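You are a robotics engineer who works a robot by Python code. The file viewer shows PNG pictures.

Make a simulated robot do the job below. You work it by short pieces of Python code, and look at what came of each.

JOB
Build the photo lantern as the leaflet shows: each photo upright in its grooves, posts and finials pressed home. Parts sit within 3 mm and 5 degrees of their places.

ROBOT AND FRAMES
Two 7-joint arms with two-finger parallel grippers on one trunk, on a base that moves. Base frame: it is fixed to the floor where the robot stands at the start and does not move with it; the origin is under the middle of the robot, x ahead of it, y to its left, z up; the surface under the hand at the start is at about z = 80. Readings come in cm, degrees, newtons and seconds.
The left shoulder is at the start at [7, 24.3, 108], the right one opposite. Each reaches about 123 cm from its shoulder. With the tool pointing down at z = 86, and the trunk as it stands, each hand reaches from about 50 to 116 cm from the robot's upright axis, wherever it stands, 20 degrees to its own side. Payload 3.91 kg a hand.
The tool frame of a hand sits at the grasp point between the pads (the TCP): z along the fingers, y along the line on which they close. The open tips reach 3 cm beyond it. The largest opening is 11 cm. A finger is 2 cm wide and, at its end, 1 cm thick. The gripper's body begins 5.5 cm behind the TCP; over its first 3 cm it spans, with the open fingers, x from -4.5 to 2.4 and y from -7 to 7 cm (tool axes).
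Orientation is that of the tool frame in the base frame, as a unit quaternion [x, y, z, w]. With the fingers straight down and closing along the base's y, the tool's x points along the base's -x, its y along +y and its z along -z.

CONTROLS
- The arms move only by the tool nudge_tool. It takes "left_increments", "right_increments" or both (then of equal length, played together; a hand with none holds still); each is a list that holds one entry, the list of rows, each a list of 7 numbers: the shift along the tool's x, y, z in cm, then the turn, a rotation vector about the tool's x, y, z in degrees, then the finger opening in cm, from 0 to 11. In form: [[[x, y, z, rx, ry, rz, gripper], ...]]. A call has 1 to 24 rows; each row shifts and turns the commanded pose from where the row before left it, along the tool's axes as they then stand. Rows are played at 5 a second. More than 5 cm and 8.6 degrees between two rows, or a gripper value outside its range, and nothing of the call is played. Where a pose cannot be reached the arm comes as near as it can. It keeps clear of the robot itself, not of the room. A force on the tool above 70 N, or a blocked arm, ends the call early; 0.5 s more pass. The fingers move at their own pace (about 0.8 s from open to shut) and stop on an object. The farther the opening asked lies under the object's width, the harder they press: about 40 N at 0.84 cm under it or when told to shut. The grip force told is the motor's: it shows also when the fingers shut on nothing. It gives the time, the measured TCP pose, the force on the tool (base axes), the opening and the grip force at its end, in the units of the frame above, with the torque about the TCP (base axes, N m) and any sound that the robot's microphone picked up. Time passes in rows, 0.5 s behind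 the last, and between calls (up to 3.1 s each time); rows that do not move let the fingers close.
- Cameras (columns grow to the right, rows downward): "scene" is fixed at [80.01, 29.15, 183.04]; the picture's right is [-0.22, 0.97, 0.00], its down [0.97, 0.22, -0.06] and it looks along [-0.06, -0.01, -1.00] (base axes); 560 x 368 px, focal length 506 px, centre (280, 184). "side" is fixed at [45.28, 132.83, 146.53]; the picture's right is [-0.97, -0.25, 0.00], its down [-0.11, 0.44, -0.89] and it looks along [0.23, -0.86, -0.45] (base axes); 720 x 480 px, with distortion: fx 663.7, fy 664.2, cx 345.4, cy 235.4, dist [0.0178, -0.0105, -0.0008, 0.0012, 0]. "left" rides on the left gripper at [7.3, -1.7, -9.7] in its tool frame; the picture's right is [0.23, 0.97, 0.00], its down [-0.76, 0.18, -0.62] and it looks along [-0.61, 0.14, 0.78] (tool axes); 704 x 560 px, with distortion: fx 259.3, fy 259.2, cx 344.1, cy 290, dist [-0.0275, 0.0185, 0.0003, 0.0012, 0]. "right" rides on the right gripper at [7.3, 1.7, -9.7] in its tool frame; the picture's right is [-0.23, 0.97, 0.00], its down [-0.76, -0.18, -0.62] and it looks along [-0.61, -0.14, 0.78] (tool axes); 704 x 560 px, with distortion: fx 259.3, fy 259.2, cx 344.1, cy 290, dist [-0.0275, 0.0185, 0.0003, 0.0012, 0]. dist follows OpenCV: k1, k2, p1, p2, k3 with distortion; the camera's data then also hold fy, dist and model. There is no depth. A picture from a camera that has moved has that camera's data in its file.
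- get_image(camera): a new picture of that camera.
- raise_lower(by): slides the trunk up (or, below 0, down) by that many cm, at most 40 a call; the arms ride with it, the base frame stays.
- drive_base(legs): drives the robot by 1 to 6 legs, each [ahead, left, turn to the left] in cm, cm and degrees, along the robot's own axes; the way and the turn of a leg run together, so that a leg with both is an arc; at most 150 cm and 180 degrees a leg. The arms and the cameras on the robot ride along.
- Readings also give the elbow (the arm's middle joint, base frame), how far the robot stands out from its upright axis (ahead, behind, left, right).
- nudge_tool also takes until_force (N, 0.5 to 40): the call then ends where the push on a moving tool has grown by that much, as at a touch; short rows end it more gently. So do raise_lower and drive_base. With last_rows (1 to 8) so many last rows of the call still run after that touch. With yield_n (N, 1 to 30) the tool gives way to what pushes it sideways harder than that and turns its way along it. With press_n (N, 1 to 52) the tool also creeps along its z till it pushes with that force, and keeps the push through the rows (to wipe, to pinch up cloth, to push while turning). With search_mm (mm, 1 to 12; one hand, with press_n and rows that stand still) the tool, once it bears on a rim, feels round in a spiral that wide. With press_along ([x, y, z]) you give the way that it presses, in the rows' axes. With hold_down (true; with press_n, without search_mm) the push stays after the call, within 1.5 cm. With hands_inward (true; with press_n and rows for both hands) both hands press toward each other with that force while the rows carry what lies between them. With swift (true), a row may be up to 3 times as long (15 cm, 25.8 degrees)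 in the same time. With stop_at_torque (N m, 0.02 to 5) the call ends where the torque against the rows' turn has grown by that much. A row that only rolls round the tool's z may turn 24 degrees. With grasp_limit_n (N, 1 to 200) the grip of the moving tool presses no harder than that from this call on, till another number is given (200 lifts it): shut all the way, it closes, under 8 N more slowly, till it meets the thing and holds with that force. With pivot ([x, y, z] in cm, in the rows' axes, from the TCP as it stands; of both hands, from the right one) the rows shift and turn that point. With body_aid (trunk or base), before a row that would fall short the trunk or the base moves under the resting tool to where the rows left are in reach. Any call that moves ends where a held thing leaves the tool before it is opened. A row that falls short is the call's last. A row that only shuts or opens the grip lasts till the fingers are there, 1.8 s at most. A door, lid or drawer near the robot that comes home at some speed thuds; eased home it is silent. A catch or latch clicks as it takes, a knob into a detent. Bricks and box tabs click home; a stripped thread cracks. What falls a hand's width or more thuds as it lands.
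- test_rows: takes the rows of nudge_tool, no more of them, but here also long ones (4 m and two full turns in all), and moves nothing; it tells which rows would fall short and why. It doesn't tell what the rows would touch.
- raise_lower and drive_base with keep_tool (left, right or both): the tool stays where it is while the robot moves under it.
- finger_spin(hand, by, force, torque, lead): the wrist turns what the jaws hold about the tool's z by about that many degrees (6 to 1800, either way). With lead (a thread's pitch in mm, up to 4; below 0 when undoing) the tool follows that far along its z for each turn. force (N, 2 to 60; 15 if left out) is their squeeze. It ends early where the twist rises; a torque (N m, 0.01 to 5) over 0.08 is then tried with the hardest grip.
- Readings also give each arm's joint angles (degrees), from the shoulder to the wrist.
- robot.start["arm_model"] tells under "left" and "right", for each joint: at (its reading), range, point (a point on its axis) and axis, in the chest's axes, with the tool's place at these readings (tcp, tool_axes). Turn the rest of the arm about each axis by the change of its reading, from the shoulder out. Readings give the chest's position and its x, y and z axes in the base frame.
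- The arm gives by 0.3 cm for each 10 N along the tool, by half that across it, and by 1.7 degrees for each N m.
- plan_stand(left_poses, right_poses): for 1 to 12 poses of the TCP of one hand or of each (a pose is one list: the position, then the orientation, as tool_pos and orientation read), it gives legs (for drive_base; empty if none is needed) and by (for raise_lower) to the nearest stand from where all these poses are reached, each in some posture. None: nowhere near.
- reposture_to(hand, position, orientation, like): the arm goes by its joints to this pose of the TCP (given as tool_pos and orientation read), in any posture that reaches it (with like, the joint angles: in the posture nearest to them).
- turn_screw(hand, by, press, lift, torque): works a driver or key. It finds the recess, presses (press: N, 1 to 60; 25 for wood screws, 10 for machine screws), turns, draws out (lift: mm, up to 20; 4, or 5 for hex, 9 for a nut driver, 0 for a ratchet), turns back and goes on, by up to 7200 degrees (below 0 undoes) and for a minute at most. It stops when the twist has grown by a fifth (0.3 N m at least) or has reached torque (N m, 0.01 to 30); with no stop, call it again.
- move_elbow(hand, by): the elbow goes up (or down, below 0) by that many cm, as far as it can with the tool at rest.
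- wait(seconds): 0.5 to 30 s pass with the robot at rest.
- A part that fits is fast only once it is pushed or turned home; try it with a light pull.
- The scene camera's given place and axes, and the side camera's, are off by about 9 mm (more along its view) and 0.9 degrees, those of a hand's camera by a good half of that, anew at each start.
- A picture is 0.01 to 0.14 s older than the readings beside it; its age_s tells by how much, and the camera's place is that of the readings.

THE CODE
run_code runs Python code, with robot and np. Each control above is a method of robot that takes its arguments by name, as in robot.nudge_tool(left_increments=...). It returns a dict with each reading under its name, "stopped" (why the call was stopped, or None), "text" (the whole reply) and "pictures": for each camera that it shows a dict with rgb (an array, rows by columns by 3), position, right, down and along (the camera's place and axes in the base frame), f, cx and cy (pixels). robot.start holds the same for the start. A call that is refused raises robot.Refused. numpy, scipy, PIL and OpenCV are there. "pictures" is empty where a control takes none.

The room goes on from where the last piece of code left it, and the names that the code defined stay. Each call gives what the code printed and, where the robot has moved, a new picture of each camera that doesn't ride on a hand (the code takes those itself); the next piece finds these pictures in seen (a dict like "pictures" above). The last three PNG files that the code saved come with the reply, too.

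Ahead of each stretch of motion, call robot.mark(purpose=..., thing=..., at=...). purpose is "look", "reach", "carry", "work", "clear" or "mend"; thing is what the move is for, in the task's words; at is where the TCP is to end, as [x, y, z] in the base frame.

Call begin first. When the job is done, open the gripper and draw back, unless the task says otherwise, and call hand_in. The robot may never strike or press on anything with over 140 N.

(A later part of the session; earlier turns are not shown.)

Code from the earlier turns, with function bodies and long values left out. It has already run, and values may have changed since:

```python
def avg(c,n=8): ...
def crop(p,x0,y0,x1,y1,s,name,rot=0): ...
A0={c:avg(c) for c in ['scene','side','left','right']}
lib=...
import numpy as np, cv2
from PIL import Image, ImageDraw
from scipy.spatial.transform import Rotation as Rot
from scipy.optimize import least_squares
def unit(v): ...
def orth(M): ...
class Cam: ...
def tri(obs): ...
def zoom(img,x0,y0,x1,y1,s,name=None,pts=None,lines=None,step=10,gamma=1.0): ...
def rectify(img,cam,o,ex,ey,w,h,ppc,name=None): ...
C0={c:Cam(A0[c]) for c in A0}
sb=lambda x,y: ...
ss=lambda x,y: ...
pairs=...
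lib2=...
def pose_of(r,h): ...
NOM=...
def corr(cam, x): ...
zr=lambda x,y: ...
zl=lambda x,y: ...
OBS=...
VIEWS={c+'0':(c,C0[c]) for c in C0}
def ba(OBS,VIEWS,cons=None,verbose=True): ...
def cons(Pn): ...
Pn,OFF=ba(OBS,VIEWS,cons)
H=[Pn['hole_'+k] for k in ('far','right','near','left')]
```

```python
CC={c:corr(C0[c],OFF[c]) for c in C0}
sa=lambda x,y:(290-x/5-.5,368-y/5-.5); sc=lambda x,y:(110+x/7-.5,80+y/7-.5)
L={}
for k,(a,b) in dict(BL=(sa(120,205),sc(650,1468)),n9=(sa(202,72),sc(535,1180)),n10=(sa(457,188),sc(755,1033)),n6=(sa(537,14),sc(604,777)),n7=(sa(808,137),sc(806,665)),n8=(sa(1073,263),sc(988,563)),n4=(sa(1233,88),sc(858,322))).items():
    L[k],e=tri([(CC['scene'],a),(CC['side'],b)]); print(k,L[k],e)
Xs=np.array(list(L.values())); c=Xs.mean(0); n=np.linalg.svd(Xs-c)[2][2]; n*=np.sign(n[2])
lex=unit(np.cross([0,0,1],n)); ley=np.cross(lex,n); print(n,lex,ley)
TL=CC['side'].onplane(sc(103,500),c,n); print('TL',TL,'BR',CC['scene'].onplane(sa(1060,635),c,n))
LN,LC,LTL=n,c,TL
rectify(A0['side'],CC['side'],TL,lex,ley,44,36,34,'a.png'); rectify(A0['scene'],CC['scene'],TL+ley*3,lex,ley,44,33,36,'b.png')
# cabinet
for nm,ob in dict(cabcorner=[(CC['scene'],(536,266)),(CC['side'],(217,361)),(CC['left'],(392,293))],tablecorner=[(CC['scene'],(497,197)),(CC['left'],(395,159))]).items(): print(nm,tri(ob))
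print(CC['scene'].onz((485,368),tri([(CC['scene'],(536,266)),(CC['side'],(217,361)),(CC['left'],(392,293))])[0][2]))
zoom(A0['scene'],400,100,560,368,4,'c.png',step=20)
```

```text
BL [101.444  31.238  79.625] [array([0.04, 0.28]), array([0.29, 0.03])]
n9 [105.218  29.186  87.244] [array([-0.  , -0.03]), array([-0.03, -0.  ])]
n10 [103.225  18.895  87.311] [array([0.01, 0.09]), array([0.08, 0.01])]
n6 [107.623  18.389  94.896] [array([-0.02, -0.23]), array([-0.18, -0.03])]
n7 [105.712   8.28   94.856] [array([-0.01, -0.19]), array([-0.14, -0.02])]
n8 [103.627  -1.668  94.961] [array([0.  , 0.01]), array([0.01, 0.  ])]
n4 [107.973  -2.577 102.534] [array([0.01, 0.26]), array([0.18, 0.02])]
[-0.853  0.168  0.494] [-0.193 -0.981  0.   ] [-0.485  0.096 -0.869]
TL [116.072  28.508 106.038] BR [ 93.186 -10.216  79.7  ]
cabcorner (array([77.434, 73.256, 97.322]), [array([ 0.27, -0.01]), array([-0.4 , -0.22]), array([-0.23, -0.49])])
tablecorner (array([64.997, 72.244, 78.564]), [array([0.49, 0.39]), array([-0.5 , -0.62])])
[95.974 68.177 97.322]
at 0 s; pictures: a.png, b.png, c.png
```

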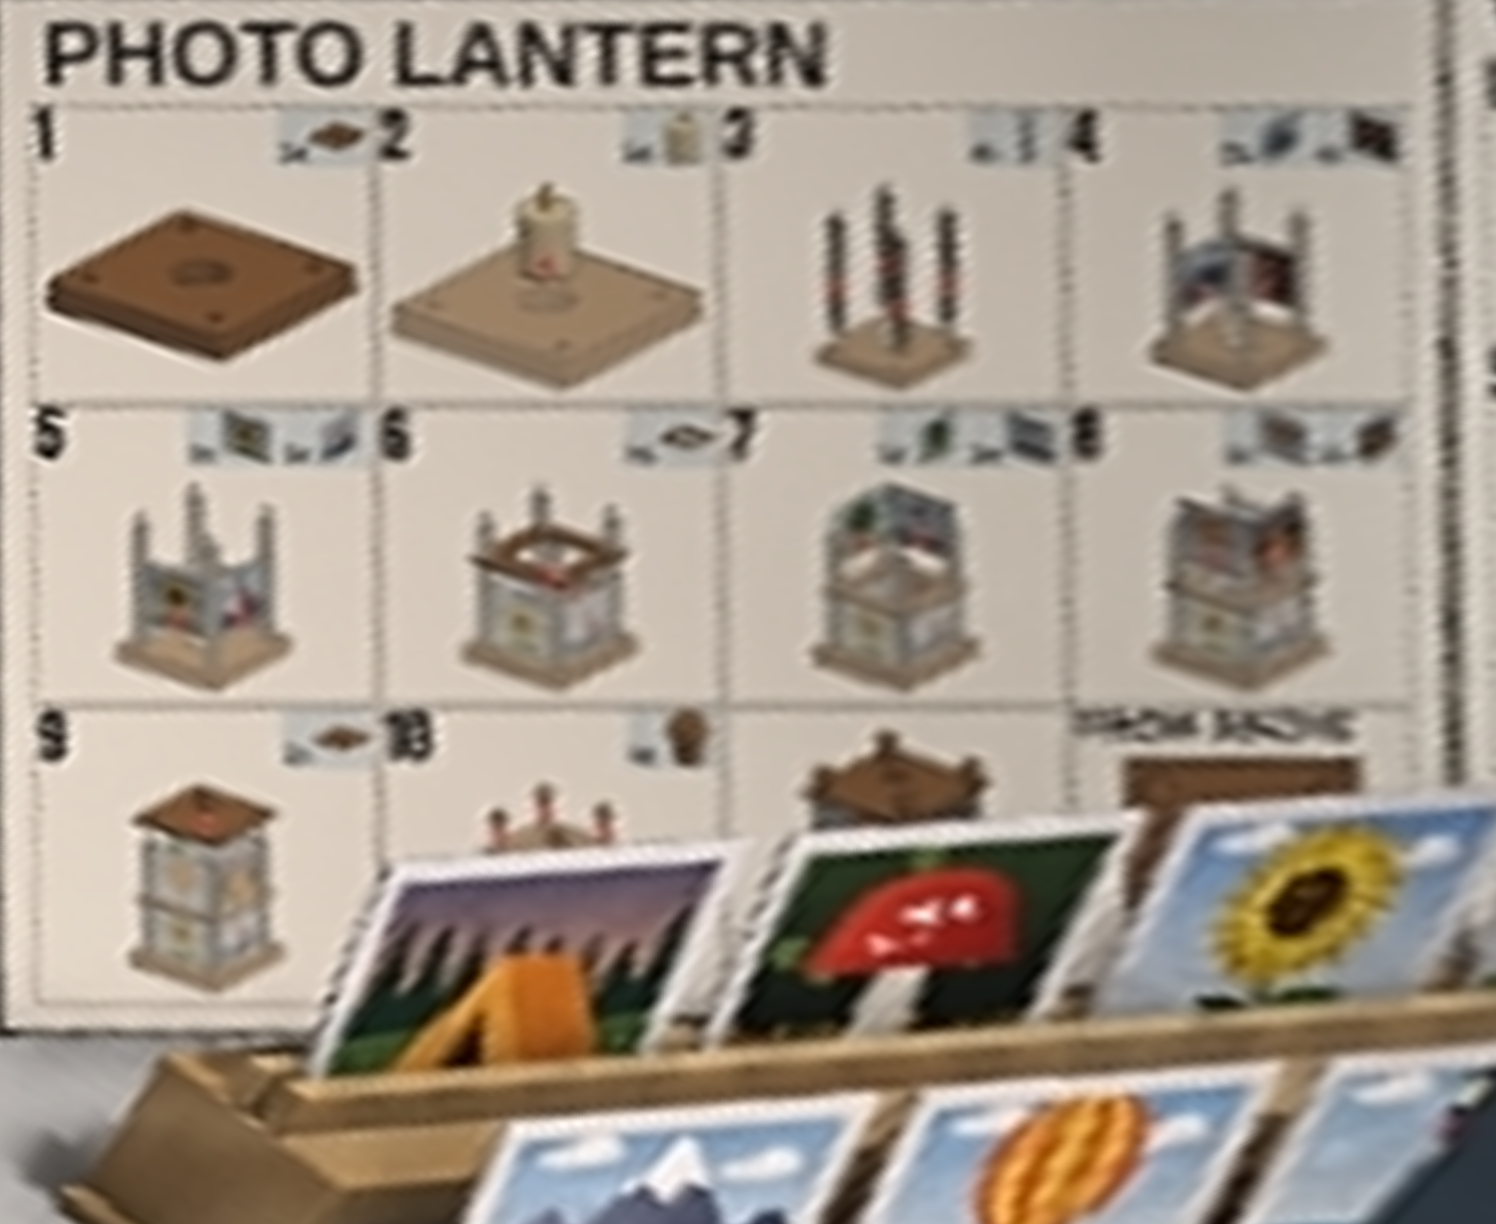

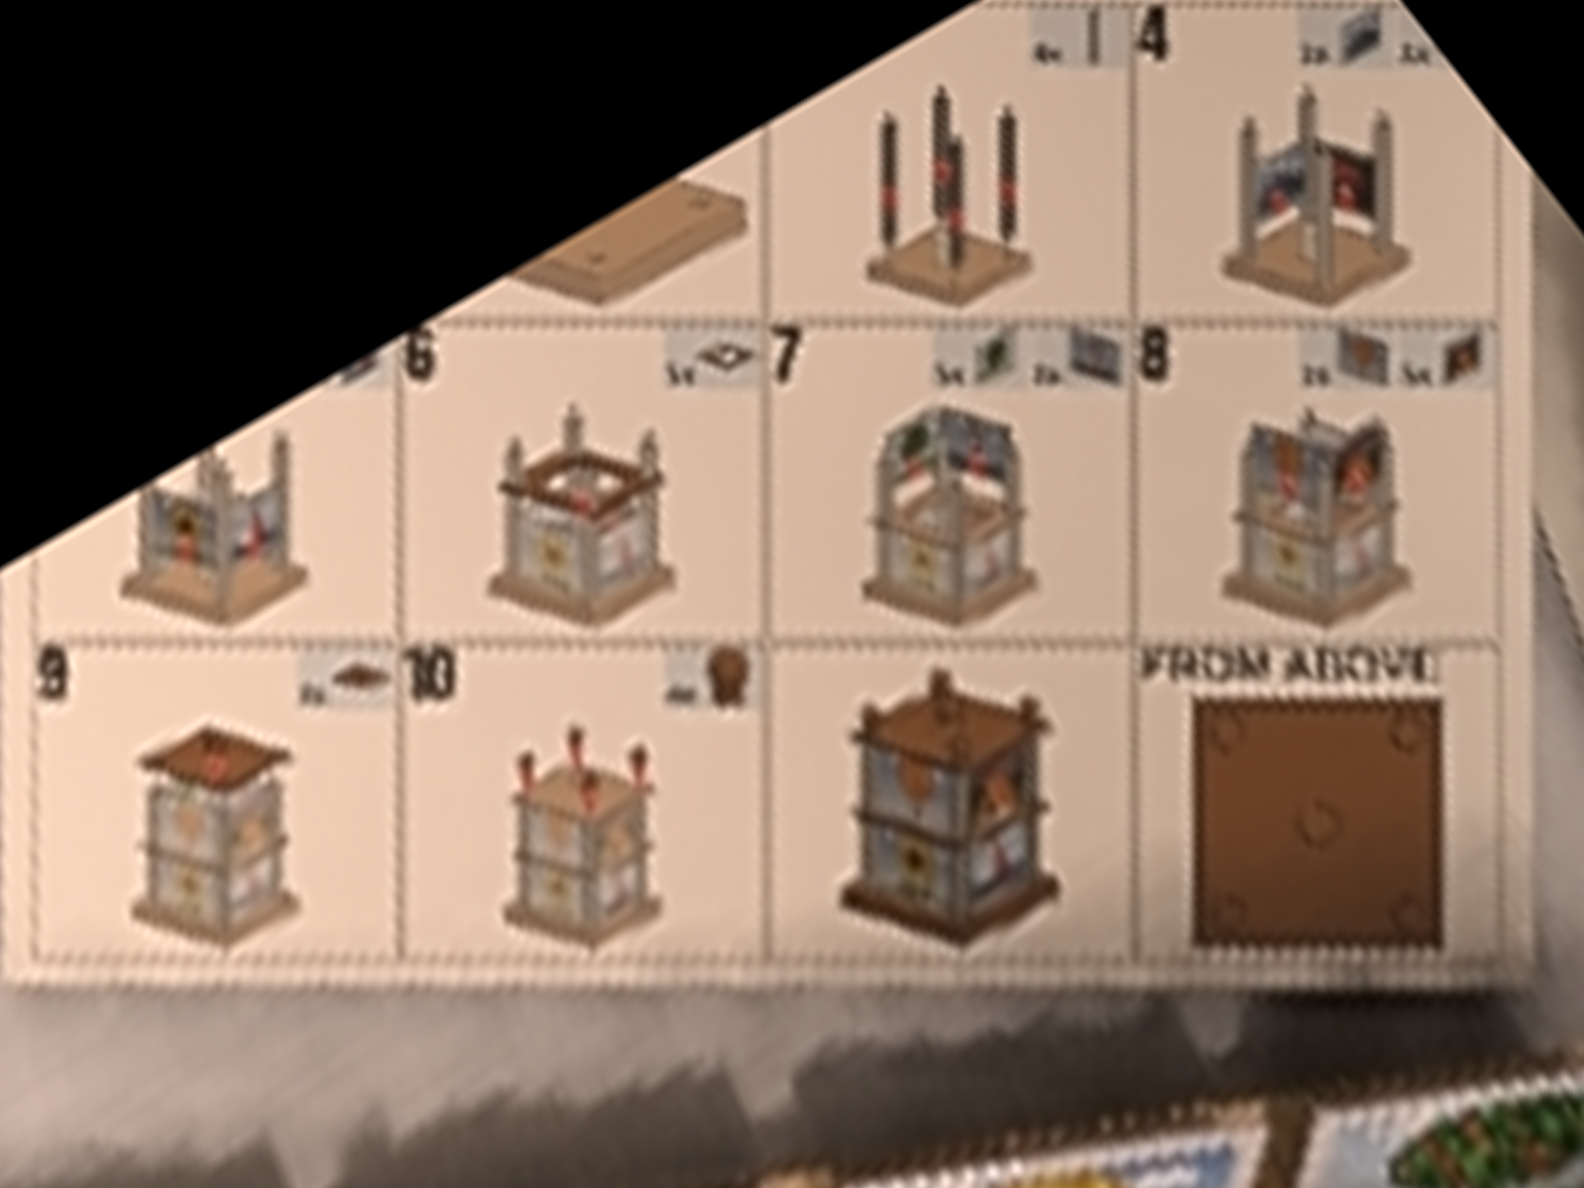

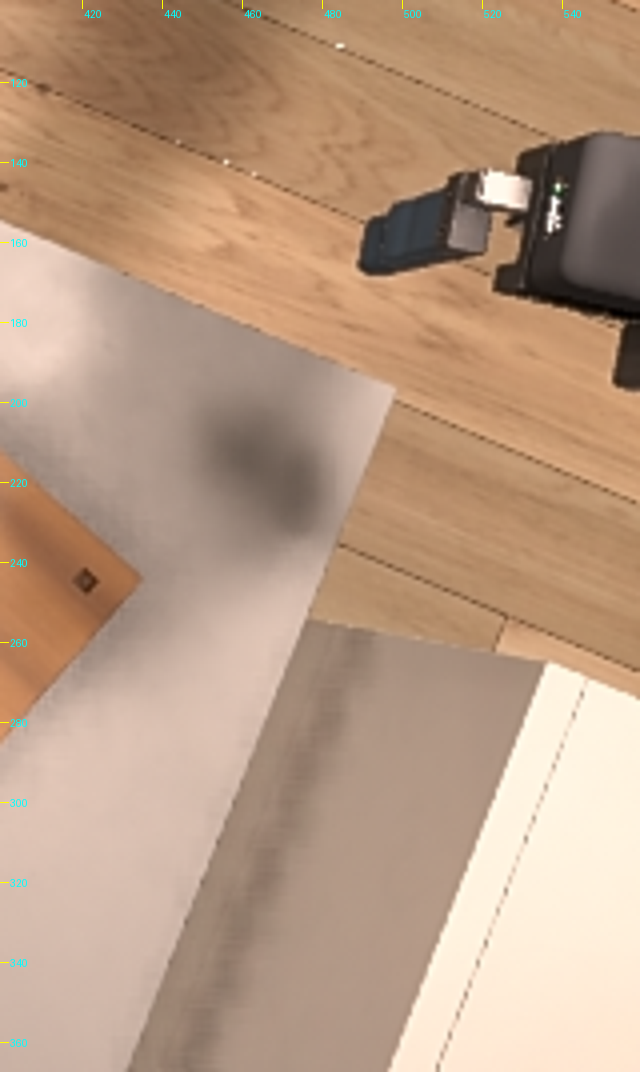

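```python
lib3=r'''
from scipy.spatial.transform import Slerp
def Rz(a): return Rot.from_euler('z',a,degrees=True).as_matrix()
def Ry(a): return Rot.from_euler('y',a,degrees=True).as_matrix()
def Rx(a): return Rot.from_euler('x',a,degrees=True).as_matrix()
RD=np.diag([-1.,1,-1])
def Rtool(yaw,pitch=0):
    # pitch>0: fingers swing forward (away from the camera's side)
    return Rz(yaw)@Ry(-pitch)@RD
def ang(Ra,Rb): return np.degrees(Rot.from_matrix(Ra.T@Rb).magnitude())
def curve(p0,R0,g0,wps,vmax=4.2,wmax=7.5,blend=3.0,n=None,ease=(2.0,2.5)):
    P=[np.array(p0,float)]+[np.array(w[0],float) for w in wps]; Rs=[R0]+[w[1] for w in wps]; G=[g0]+[w[2] for w in wps]
    T=[0]
    for i in range(1,len(P)): T.append(T[-1]+max(np.linalg.norm(P[i]-P[i-1])/vmax,ang(Rs[i-1],Rs[i])/wmax,1e-3))
    T=np.array(T); P=np.array(P); sl=Slerp(T,Rot.from_matrix(np.array(Rs)))
    def lin(t): return np.array([np.interp(t,T,P[:,k]) for k in range(3)])
    def at(t):
        p=lin(t)
        for i in range(1,len(P)-1):
            a=min(.45*(T[i]-T[i-1]),blend/max(np.linalg.norm(P[i]-P[i-1]),1e-6)*(T[i]-T[i-1]))
            b=min(.45*(T[i+1]-T[i]),blend/max(np.linalg.norm(P[i+1]-P[i]),1e-6)*(T[i+1]-T[i]))
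            if T[i]-a<t<T[i]+b:
                s=(t-T[i]+a)/(a+b); p=(1-s)**2*lin(T[i]-a)+2*s*(1-s)*P[i]+s*s*lin(T[i]+b)
        return p,sl(min(max(t,0),T[-1])).as_matrix(),float(np.interp(t,T,G))
    if n is None: n=max(2,int(np.ceil(T[-1]+(ease[0]+ease[1])/2-.5)))
    k=np.arange(n)+.5
    v=np.minimum(1,np.minimum((k+.25)/max(ease[0],1e-3),(n-k+.1)/max(ease[1],1e-3))); s=np.cumsum(v)/v.sum()*T[-1]
    return [at(t) for t in s]
def to_rows(p0,R0,poses):
    rows=[]; p,R=np.array(p0,float),R0
    for q,S,g in poses:
        rows.append([float(v) for v in np.r_[R.T@(q-p),np.degrees(Rot.from_matrix(R.T@S).as_rotvec()),min(max(g,0),11)]]); p,R=q,S
    return rows
def handcam(h,p,R):
    t,M=NOM[h]; return C0[h].copy(pos=p+R@t,R=R@M)
'''
exec(lib3); open('lib.py','a').write(lib3)
for h in ('left','right'):
    p,R=pose_of(robot.start,h); print(h,R.T@(C0[h].pos-p)); print(R.T@C0[h].R); print(NOM[h][1])
ST=robot.start; GR={'left':11.,'right':11.}
cell=lambda u,v:LTL+lex*u+ley*v
camp=cell(18,16)+LN*18.5
Rl=Rtool(-11,45); pl=camp-Rl@NOM['right'][0]
print('look TCP',pl,'tip clearance',[(pl+Rl@np.array([x,y,3])-LC)@LN for x in(-1,1) for y in(-6.5,6.5)])
cam=handcam('right',pl,Rl)
for nm,(u,v) in dict(s4=(36.5,8),s5=(6,17),s7=(26.3,17),s8=(36.5,17),fin=(26.3,25)).items(): print(nm,cam.proj(cell(u,v)))
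p,R=pose_of(ST,'right'); poses=curve(p,R,11,[(pl,Rl,11)]); rows=to_rows(p,R,poses); print(np.array(rows))
print(robot.test_rows(right_increments=[rows])['text'])
```

```text
left [ 7.1   -1.401 -9.683]
[[ 0.226 -0.763 -0.606]
 [ 0.974  0.178  0.139]
 [ 0.002 -0.622  0.783]]
[[ 0.226 -0.762 -0.607]
 [ 0.974  0.177  0.141]
 [-0.    -0.623  0.782]]
right [ 7.13   1.66  -9.778]
[[-0.226 -0.763 -0.606]
 [ 0.974 -0.178 -0.14 ]
 [-0.001 -0.622  0.783]]
[[-0.226 -0.762 -0.607]
 [ 0.974 -0.177 -0.141]
 [ 0.    -0.623  0.782]]
look TCP [100.53   11.524  99.57 ] tip clearance [np.float64(4.034172781988083), np.float64(4.063341653398973), np.float64(4.565007738428609), np.float64(4.594176609839499)]
s4 [170.755 325.511]
s5 [561.713 110.524]
s7 [239.125 191.439]
s8 [114.311 223.261]
fin [187.319  44.942]
[[-1.403  0.376  0.564  0.222 -2.353  0.551 11.   ]
 [-3.208  0.915  1.445  0.518 -5.49   1.285 11.   ]
 [-3.467  1.142  1.984  0.592 -6.274  1.468 11.   ]
 [-3.199  1.25   2.337  0.592 -6.274  1.468 11.   ]
 [-2.892  1.353  2.657  0.592 -6.274  1.468 11.   ]
 [-2.55   1.452  2.941  0.592 -6.274  1.468 11.   ]
 [-2.175  1.544  3.184  0.592 -6.274  1.468 11.   ]
 [-1.136  1.043  2.166  0.379 -4.015  0.94  11.   ]
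 [-0.362  0.403  0.837  0.142 -1.506  0.352 11.   ]]
every row is in reach
at 0 s; pictures: scene, side
```

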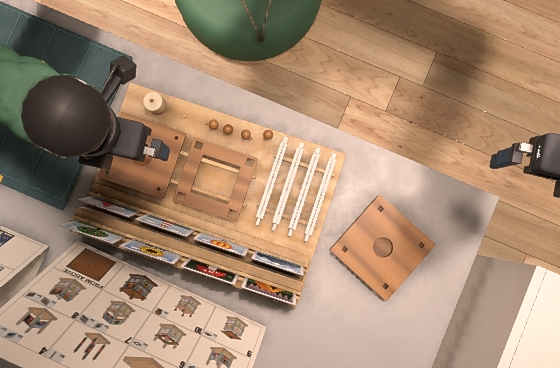

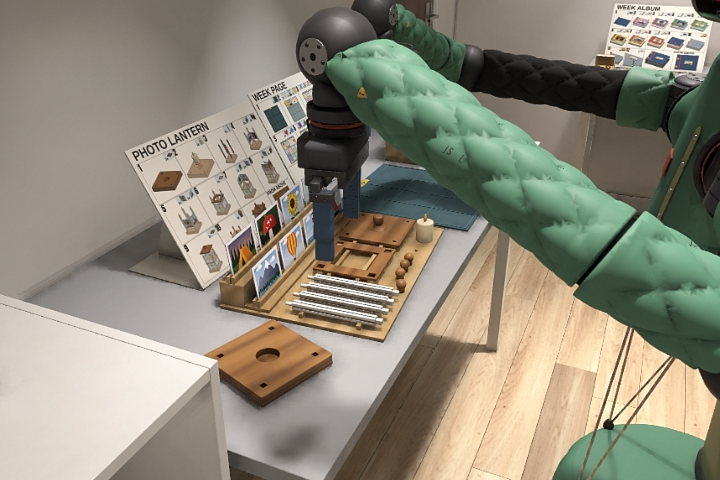

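```python
LOG=[]; SH={}
def brief(r,h):
    print(h,r[h+'_tool_pos'],r[h+'_orientation'],'F',r[h+'_wrist_force'],'T',r[h+'_ft_torque'],'w',r[h+'_grip_width'],'ff',r[h+'_finger_force'],'J',r[h+'_joint angles'],'elb',r[h+'_elbow'],'stop',r['stopped'],'t',r['clock'])
def shot(name,c,n=4):
    p=avg(c,n); p['st']=ST; SH[name]=p; p['camname']=c
    return p
robot.mark(purpose='look',thing='leaflet',at=[float(v) for v in pl])
ST=robot.nudge_tool(right_increments=[rows]); print(ST['text']); print(ST.keys())
s=shot('leaf','right',8); cam=Cam(s)
p,R=pose_of(ST,'right'); print(p-pl,ang(R,Rl),R.T@(cam.pos-p))
cam=corr(cam,OFF['right'])
rectify(s,cam,LTL+ley*2,lex,ley,43,29,37,'a.png')
Image.fromarray(s['rgb']).rotate(180).resize((1408,1120),Image.BICUBIC).save('b.png')
```

```text
clock: 3.0
left_tool_pos: [64.58, 63.44, 114.51]
left_orientation: [0.0, 1.0, 0.0, 0.0]
left_wrist_force: [0.2, 0.2, 0.6]
left_ft_torque: [-0.03, 0.06, 0.01]
left_grip_width: 11.0
left_finger_force: 0.0
left_joint angles: [103.1, 78.6, -76.2, 99.0, 96.9, -115.5, 22.2]
left_elbow: [20.89, 76.5, 112.43]
right_tool_pos: [100.42, 11.63, 99.62]
right_orientation: [0.09, 0.92, -0.038, 0.379]
right_wrist_force: [-0.1, -0.2, -0.1]
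right_ft_torque: [-0.01, 0.01, 0.01]
right_grip_width: 11.02
right_finger_force: 0.0
right_joint angles: [97.7, 9.3, -95.5, 73.1, -125.9, 77.4, -99.5]
right_elbow: [60.69, -29.53, 114.91]
right joints allow a turn about the tool's z of: [290.0, -80.0]
trunk travel left (down, up): [-52.5, 41.5]
robot x, y, heading: [0.02, -0.09, -0.4]
stands out: [104.4, 27.0, 85.0, 37.2]
chest position: [0.92, 0.51, 107.99]
chest axes: [[1.0, 0.0, -0.0095], [-0.0001, 1.0, -0.0049], [0.0095, 0.0049, 0.9999]]
dict_keys(['stopped', 'text', 'clock', 'left_tool_pos', 'left_orientation', 'left_wrist_force', 'left_ft_torque', 'left_grip_width', 'left_finger_force', 'left_joint angles', 'left_elbow', 'right_tool_pos', 'right_orientation', 'right_wrist_force', 'right_ft_torque', 'right_grip_width', 'right_finger_force', 'right_joint angles', 'right_elbow', "right joints allow a turn about the tool's z of", 'trunk travel left (down, up)', 'robot x, y, heading', 'stands out', 'chest position', 'chest axes', 'pictures'])
[-0.11   0.106  0.05 ] 0.3167332142924115 [ 7.183  1.656 -9.713]
at 3 s; pictures: scene, side, a.png, b.png
```

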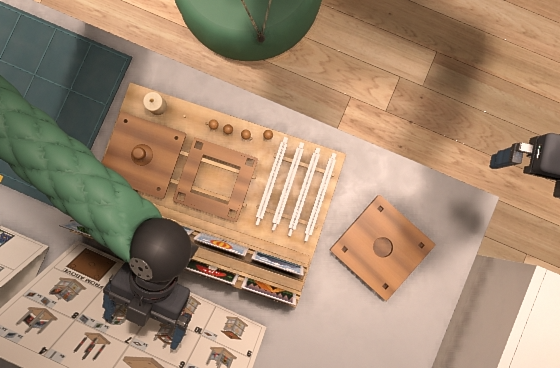

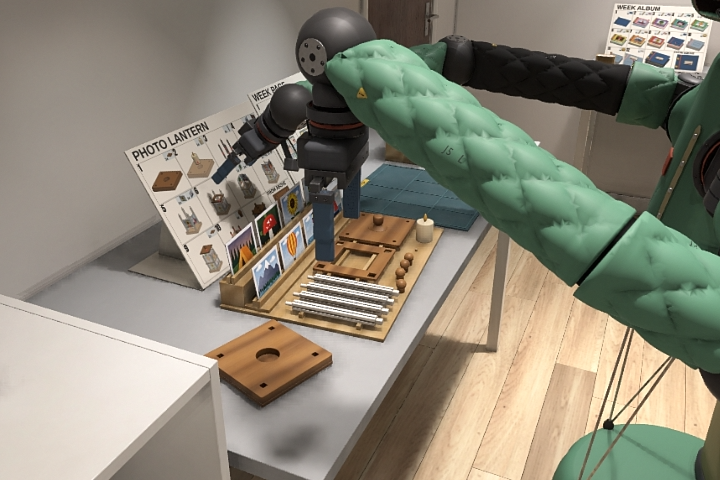

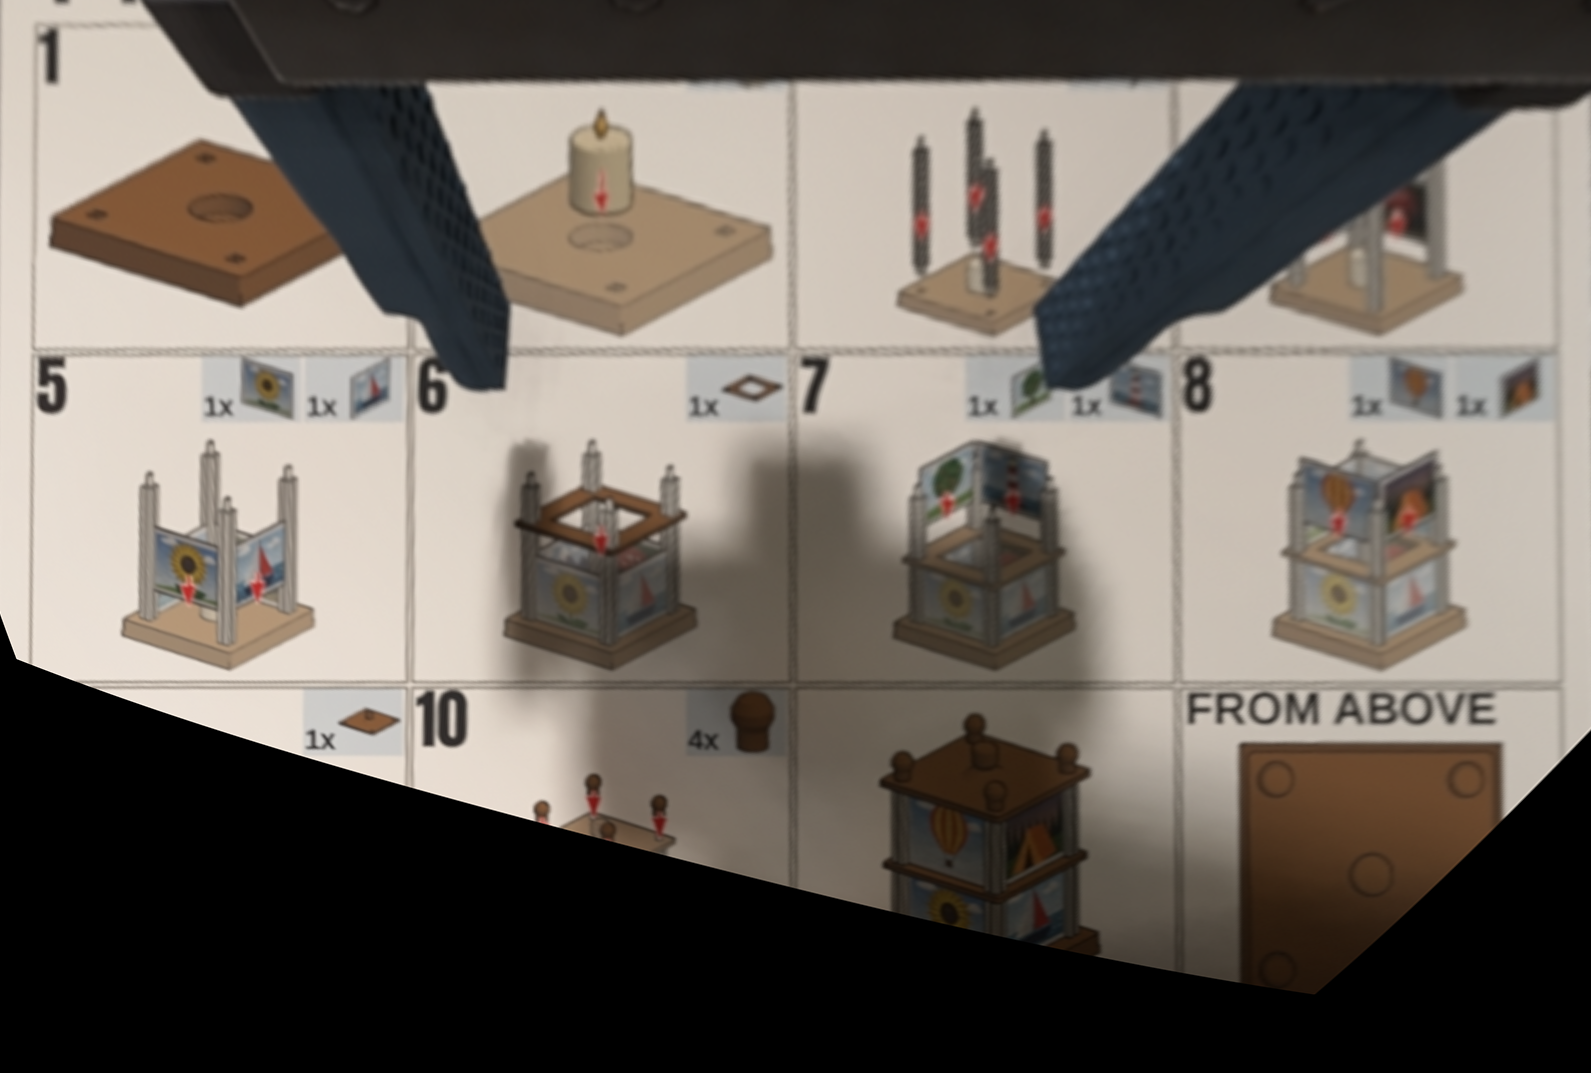

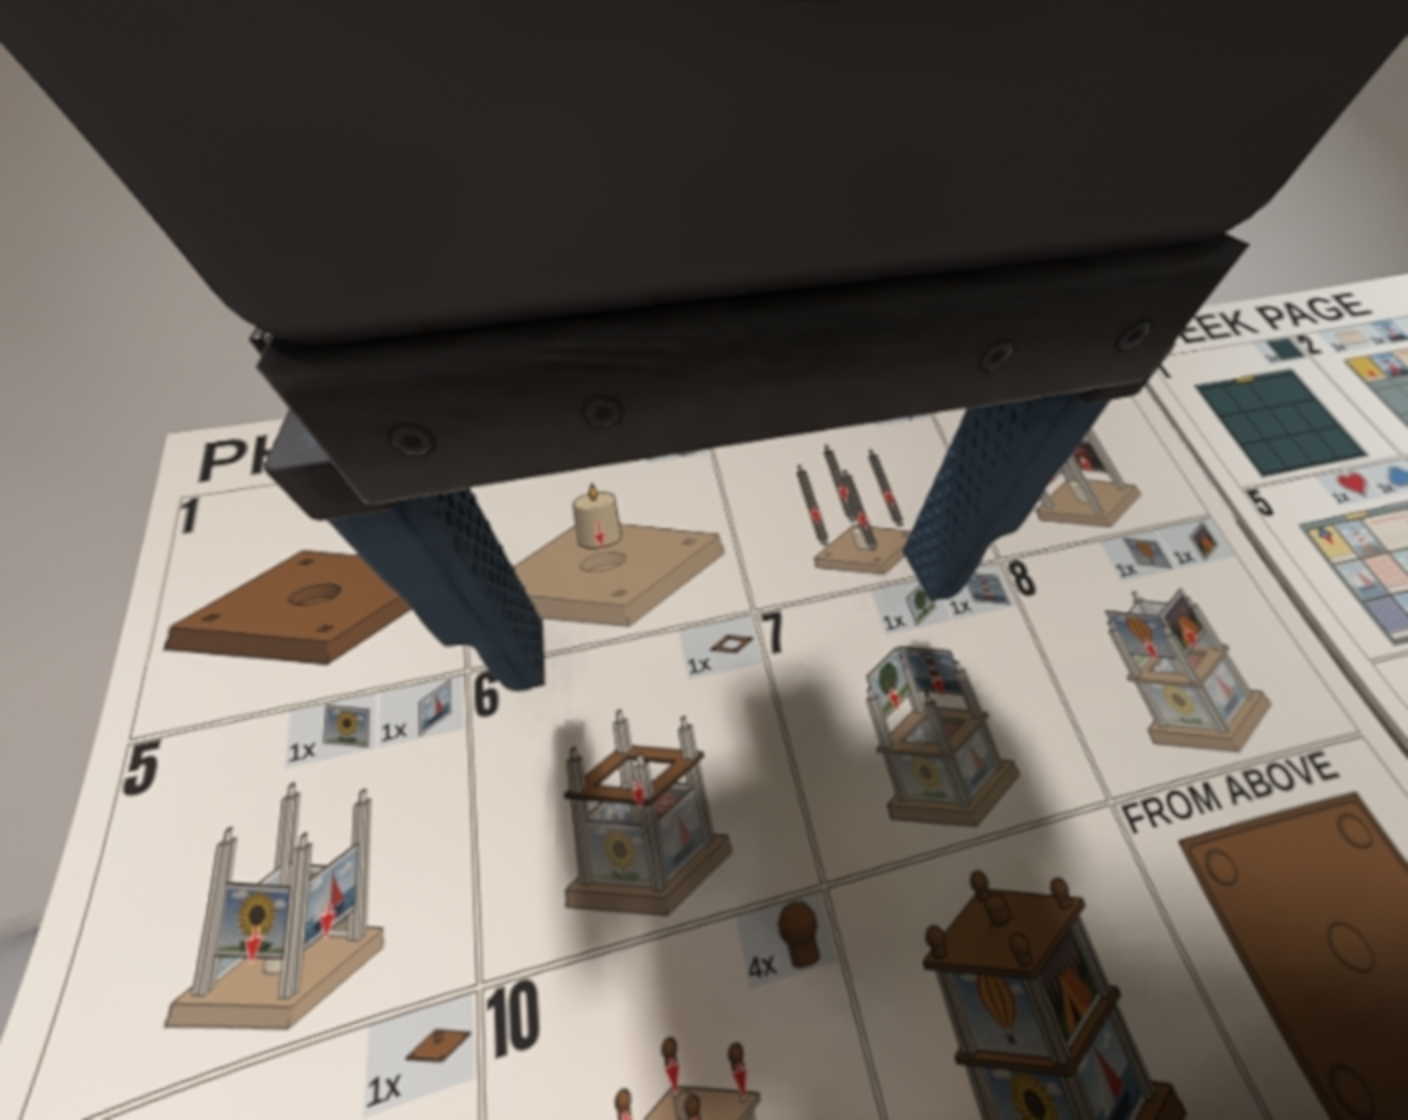

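```python
def cur(h): return pose_of(ST,h)
def plan(h,wps,**k):
    p,R=cur(h); return to_rows(p,R,curve(p,R,GR[h],wps,**k))
def test(**k):
    print(robot.test_rows(**{h+'_increments':[r] for h,r in k.items()})['text'])
def play(rows,h='left',other=None,**k):
    global ST
    a={h+'_increments':[rows]}
    if other is not None: a[('right' if h=='left' else 'left')+'_increments']=[other]
    ST=robot.nudge_tool(**a,**k); GR[h]=rows[-1][6]; LOG.append({kk:v for kk,v in ST.items() if kk!='pictures'})
    brief(ST,h)
    extra=[l for l in ST['text'].split('\n') if not l.startswith(('clock','left_','right_','trunk travel','robot x','stands out','chest '))]
    if extra: print(extra)
    return ST
def mark(purpose,thing,at): robot.mark(purpose=purpose,thing=thing,at=[round(float(v),2) for v in at])
tgt=np.array([62.6,-0.6,95.])
rl=plan('left',[(np.array([63,6,103.]),Rtool(-5),7.5),(tgt,Rtool(-5),7)],blend=8,n=20)
rr=plan('right',[(np.array([70,-40,110.]),Rtool(-11,0),11)],n=16)+[[0,0,0,0,0,0,11]]*4
print(np.abs(np.array(rl)).max(0),np.linalg.norm(np.array(rl)[:,:3],axis=1).max(),np.linalg.norm(np.array(rr)[:,:3],axis=1).max())
t=robot.test_rows(left_increments=[rl],right_increments=[rr])['text']; print(t)
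if t.startswith('every row'):
    mark('reach','candle',tgt); play(rl,other=rr); brief(ST,'right')
    s=shot('candle_pre','left'); zoom(s,0,0,704,400,2.2,'a.png',step=50)
    p,R=cur('left'); print(p-tgt,R.T@(Cam(s).pos-p))
```

```text
[ 0.195  4.261  2.614  0.     0.     0.325 10.915] 4.405112672519127 4.3041455929905155
every row is in reach
left [62.46, -0.6, 95.2] [0.043, 0.999, 0.0, 0.002] F [0.1, 0.4, -0.3] T [-0.01, 0.02, 0.01] w 7.05 ff 0.1 J [92.8, 31.2, -85.4, 118.0, 94.2, -94.0, 81.9] elb [54.96, 48.87, 111.06] stop None t 8.3
["left joints allow a turn about the tool's z of: [250.0, -90.0]", "right joints allow a turn about the tool's z of: [300.0, -40.0]"]
right [70.33, -40.68, 110.04] [0.094, 0.996, 0.001, 0.0] F [0.7, -0.4, -0.1] T [-0.03, 0.0, 0.0] w 11.02 ff 0.0 J [104.5, 64.4, -84.2, 107.2, -78.5, 105.8, -124.4] elb [32.53, -71.45, 115.58] stop None t 8.3
[-0.14  0.    0.2 ] [ 7.086 -1.647 -9.659]
at 8 s; pictures: scene, side, a.png
```

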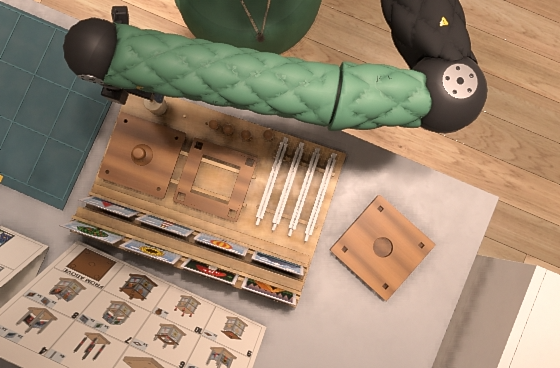

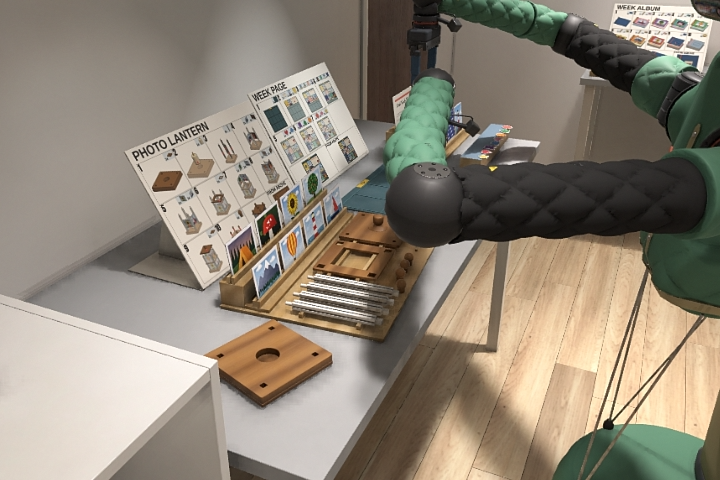

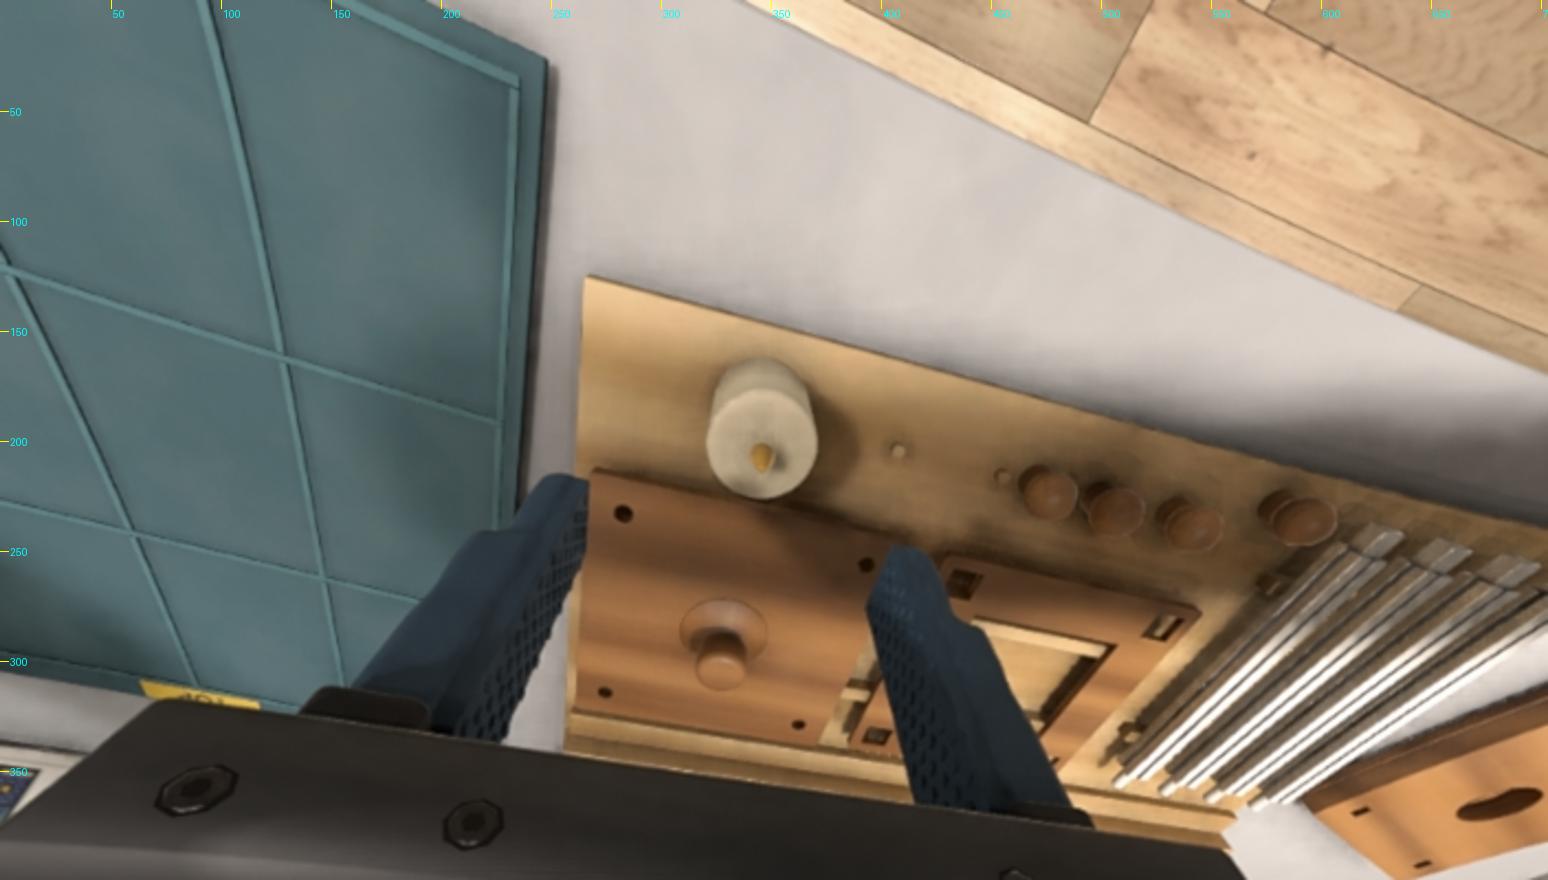

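```python
s=SH['candle_pre']
zoom(s,250,110,480,350,6,'a.png',step=10,gamma=.8)
zoom(s,440,190,704,400,6,'b.png',step=10,gamma=.7)
print(ST['pictures'].keys())
r=robot.get_image(camera='left'); print({k:v for k,v in r.items() if k!='pictures'})
zoom(A0['side'],190,310,345,420,9,'c.png')
```

```text
dict_keys([])
{'stopped': None, 'text': 'taken', 'taken': ''}
at 8 s; pictures: a.png, b.png, c.png
```

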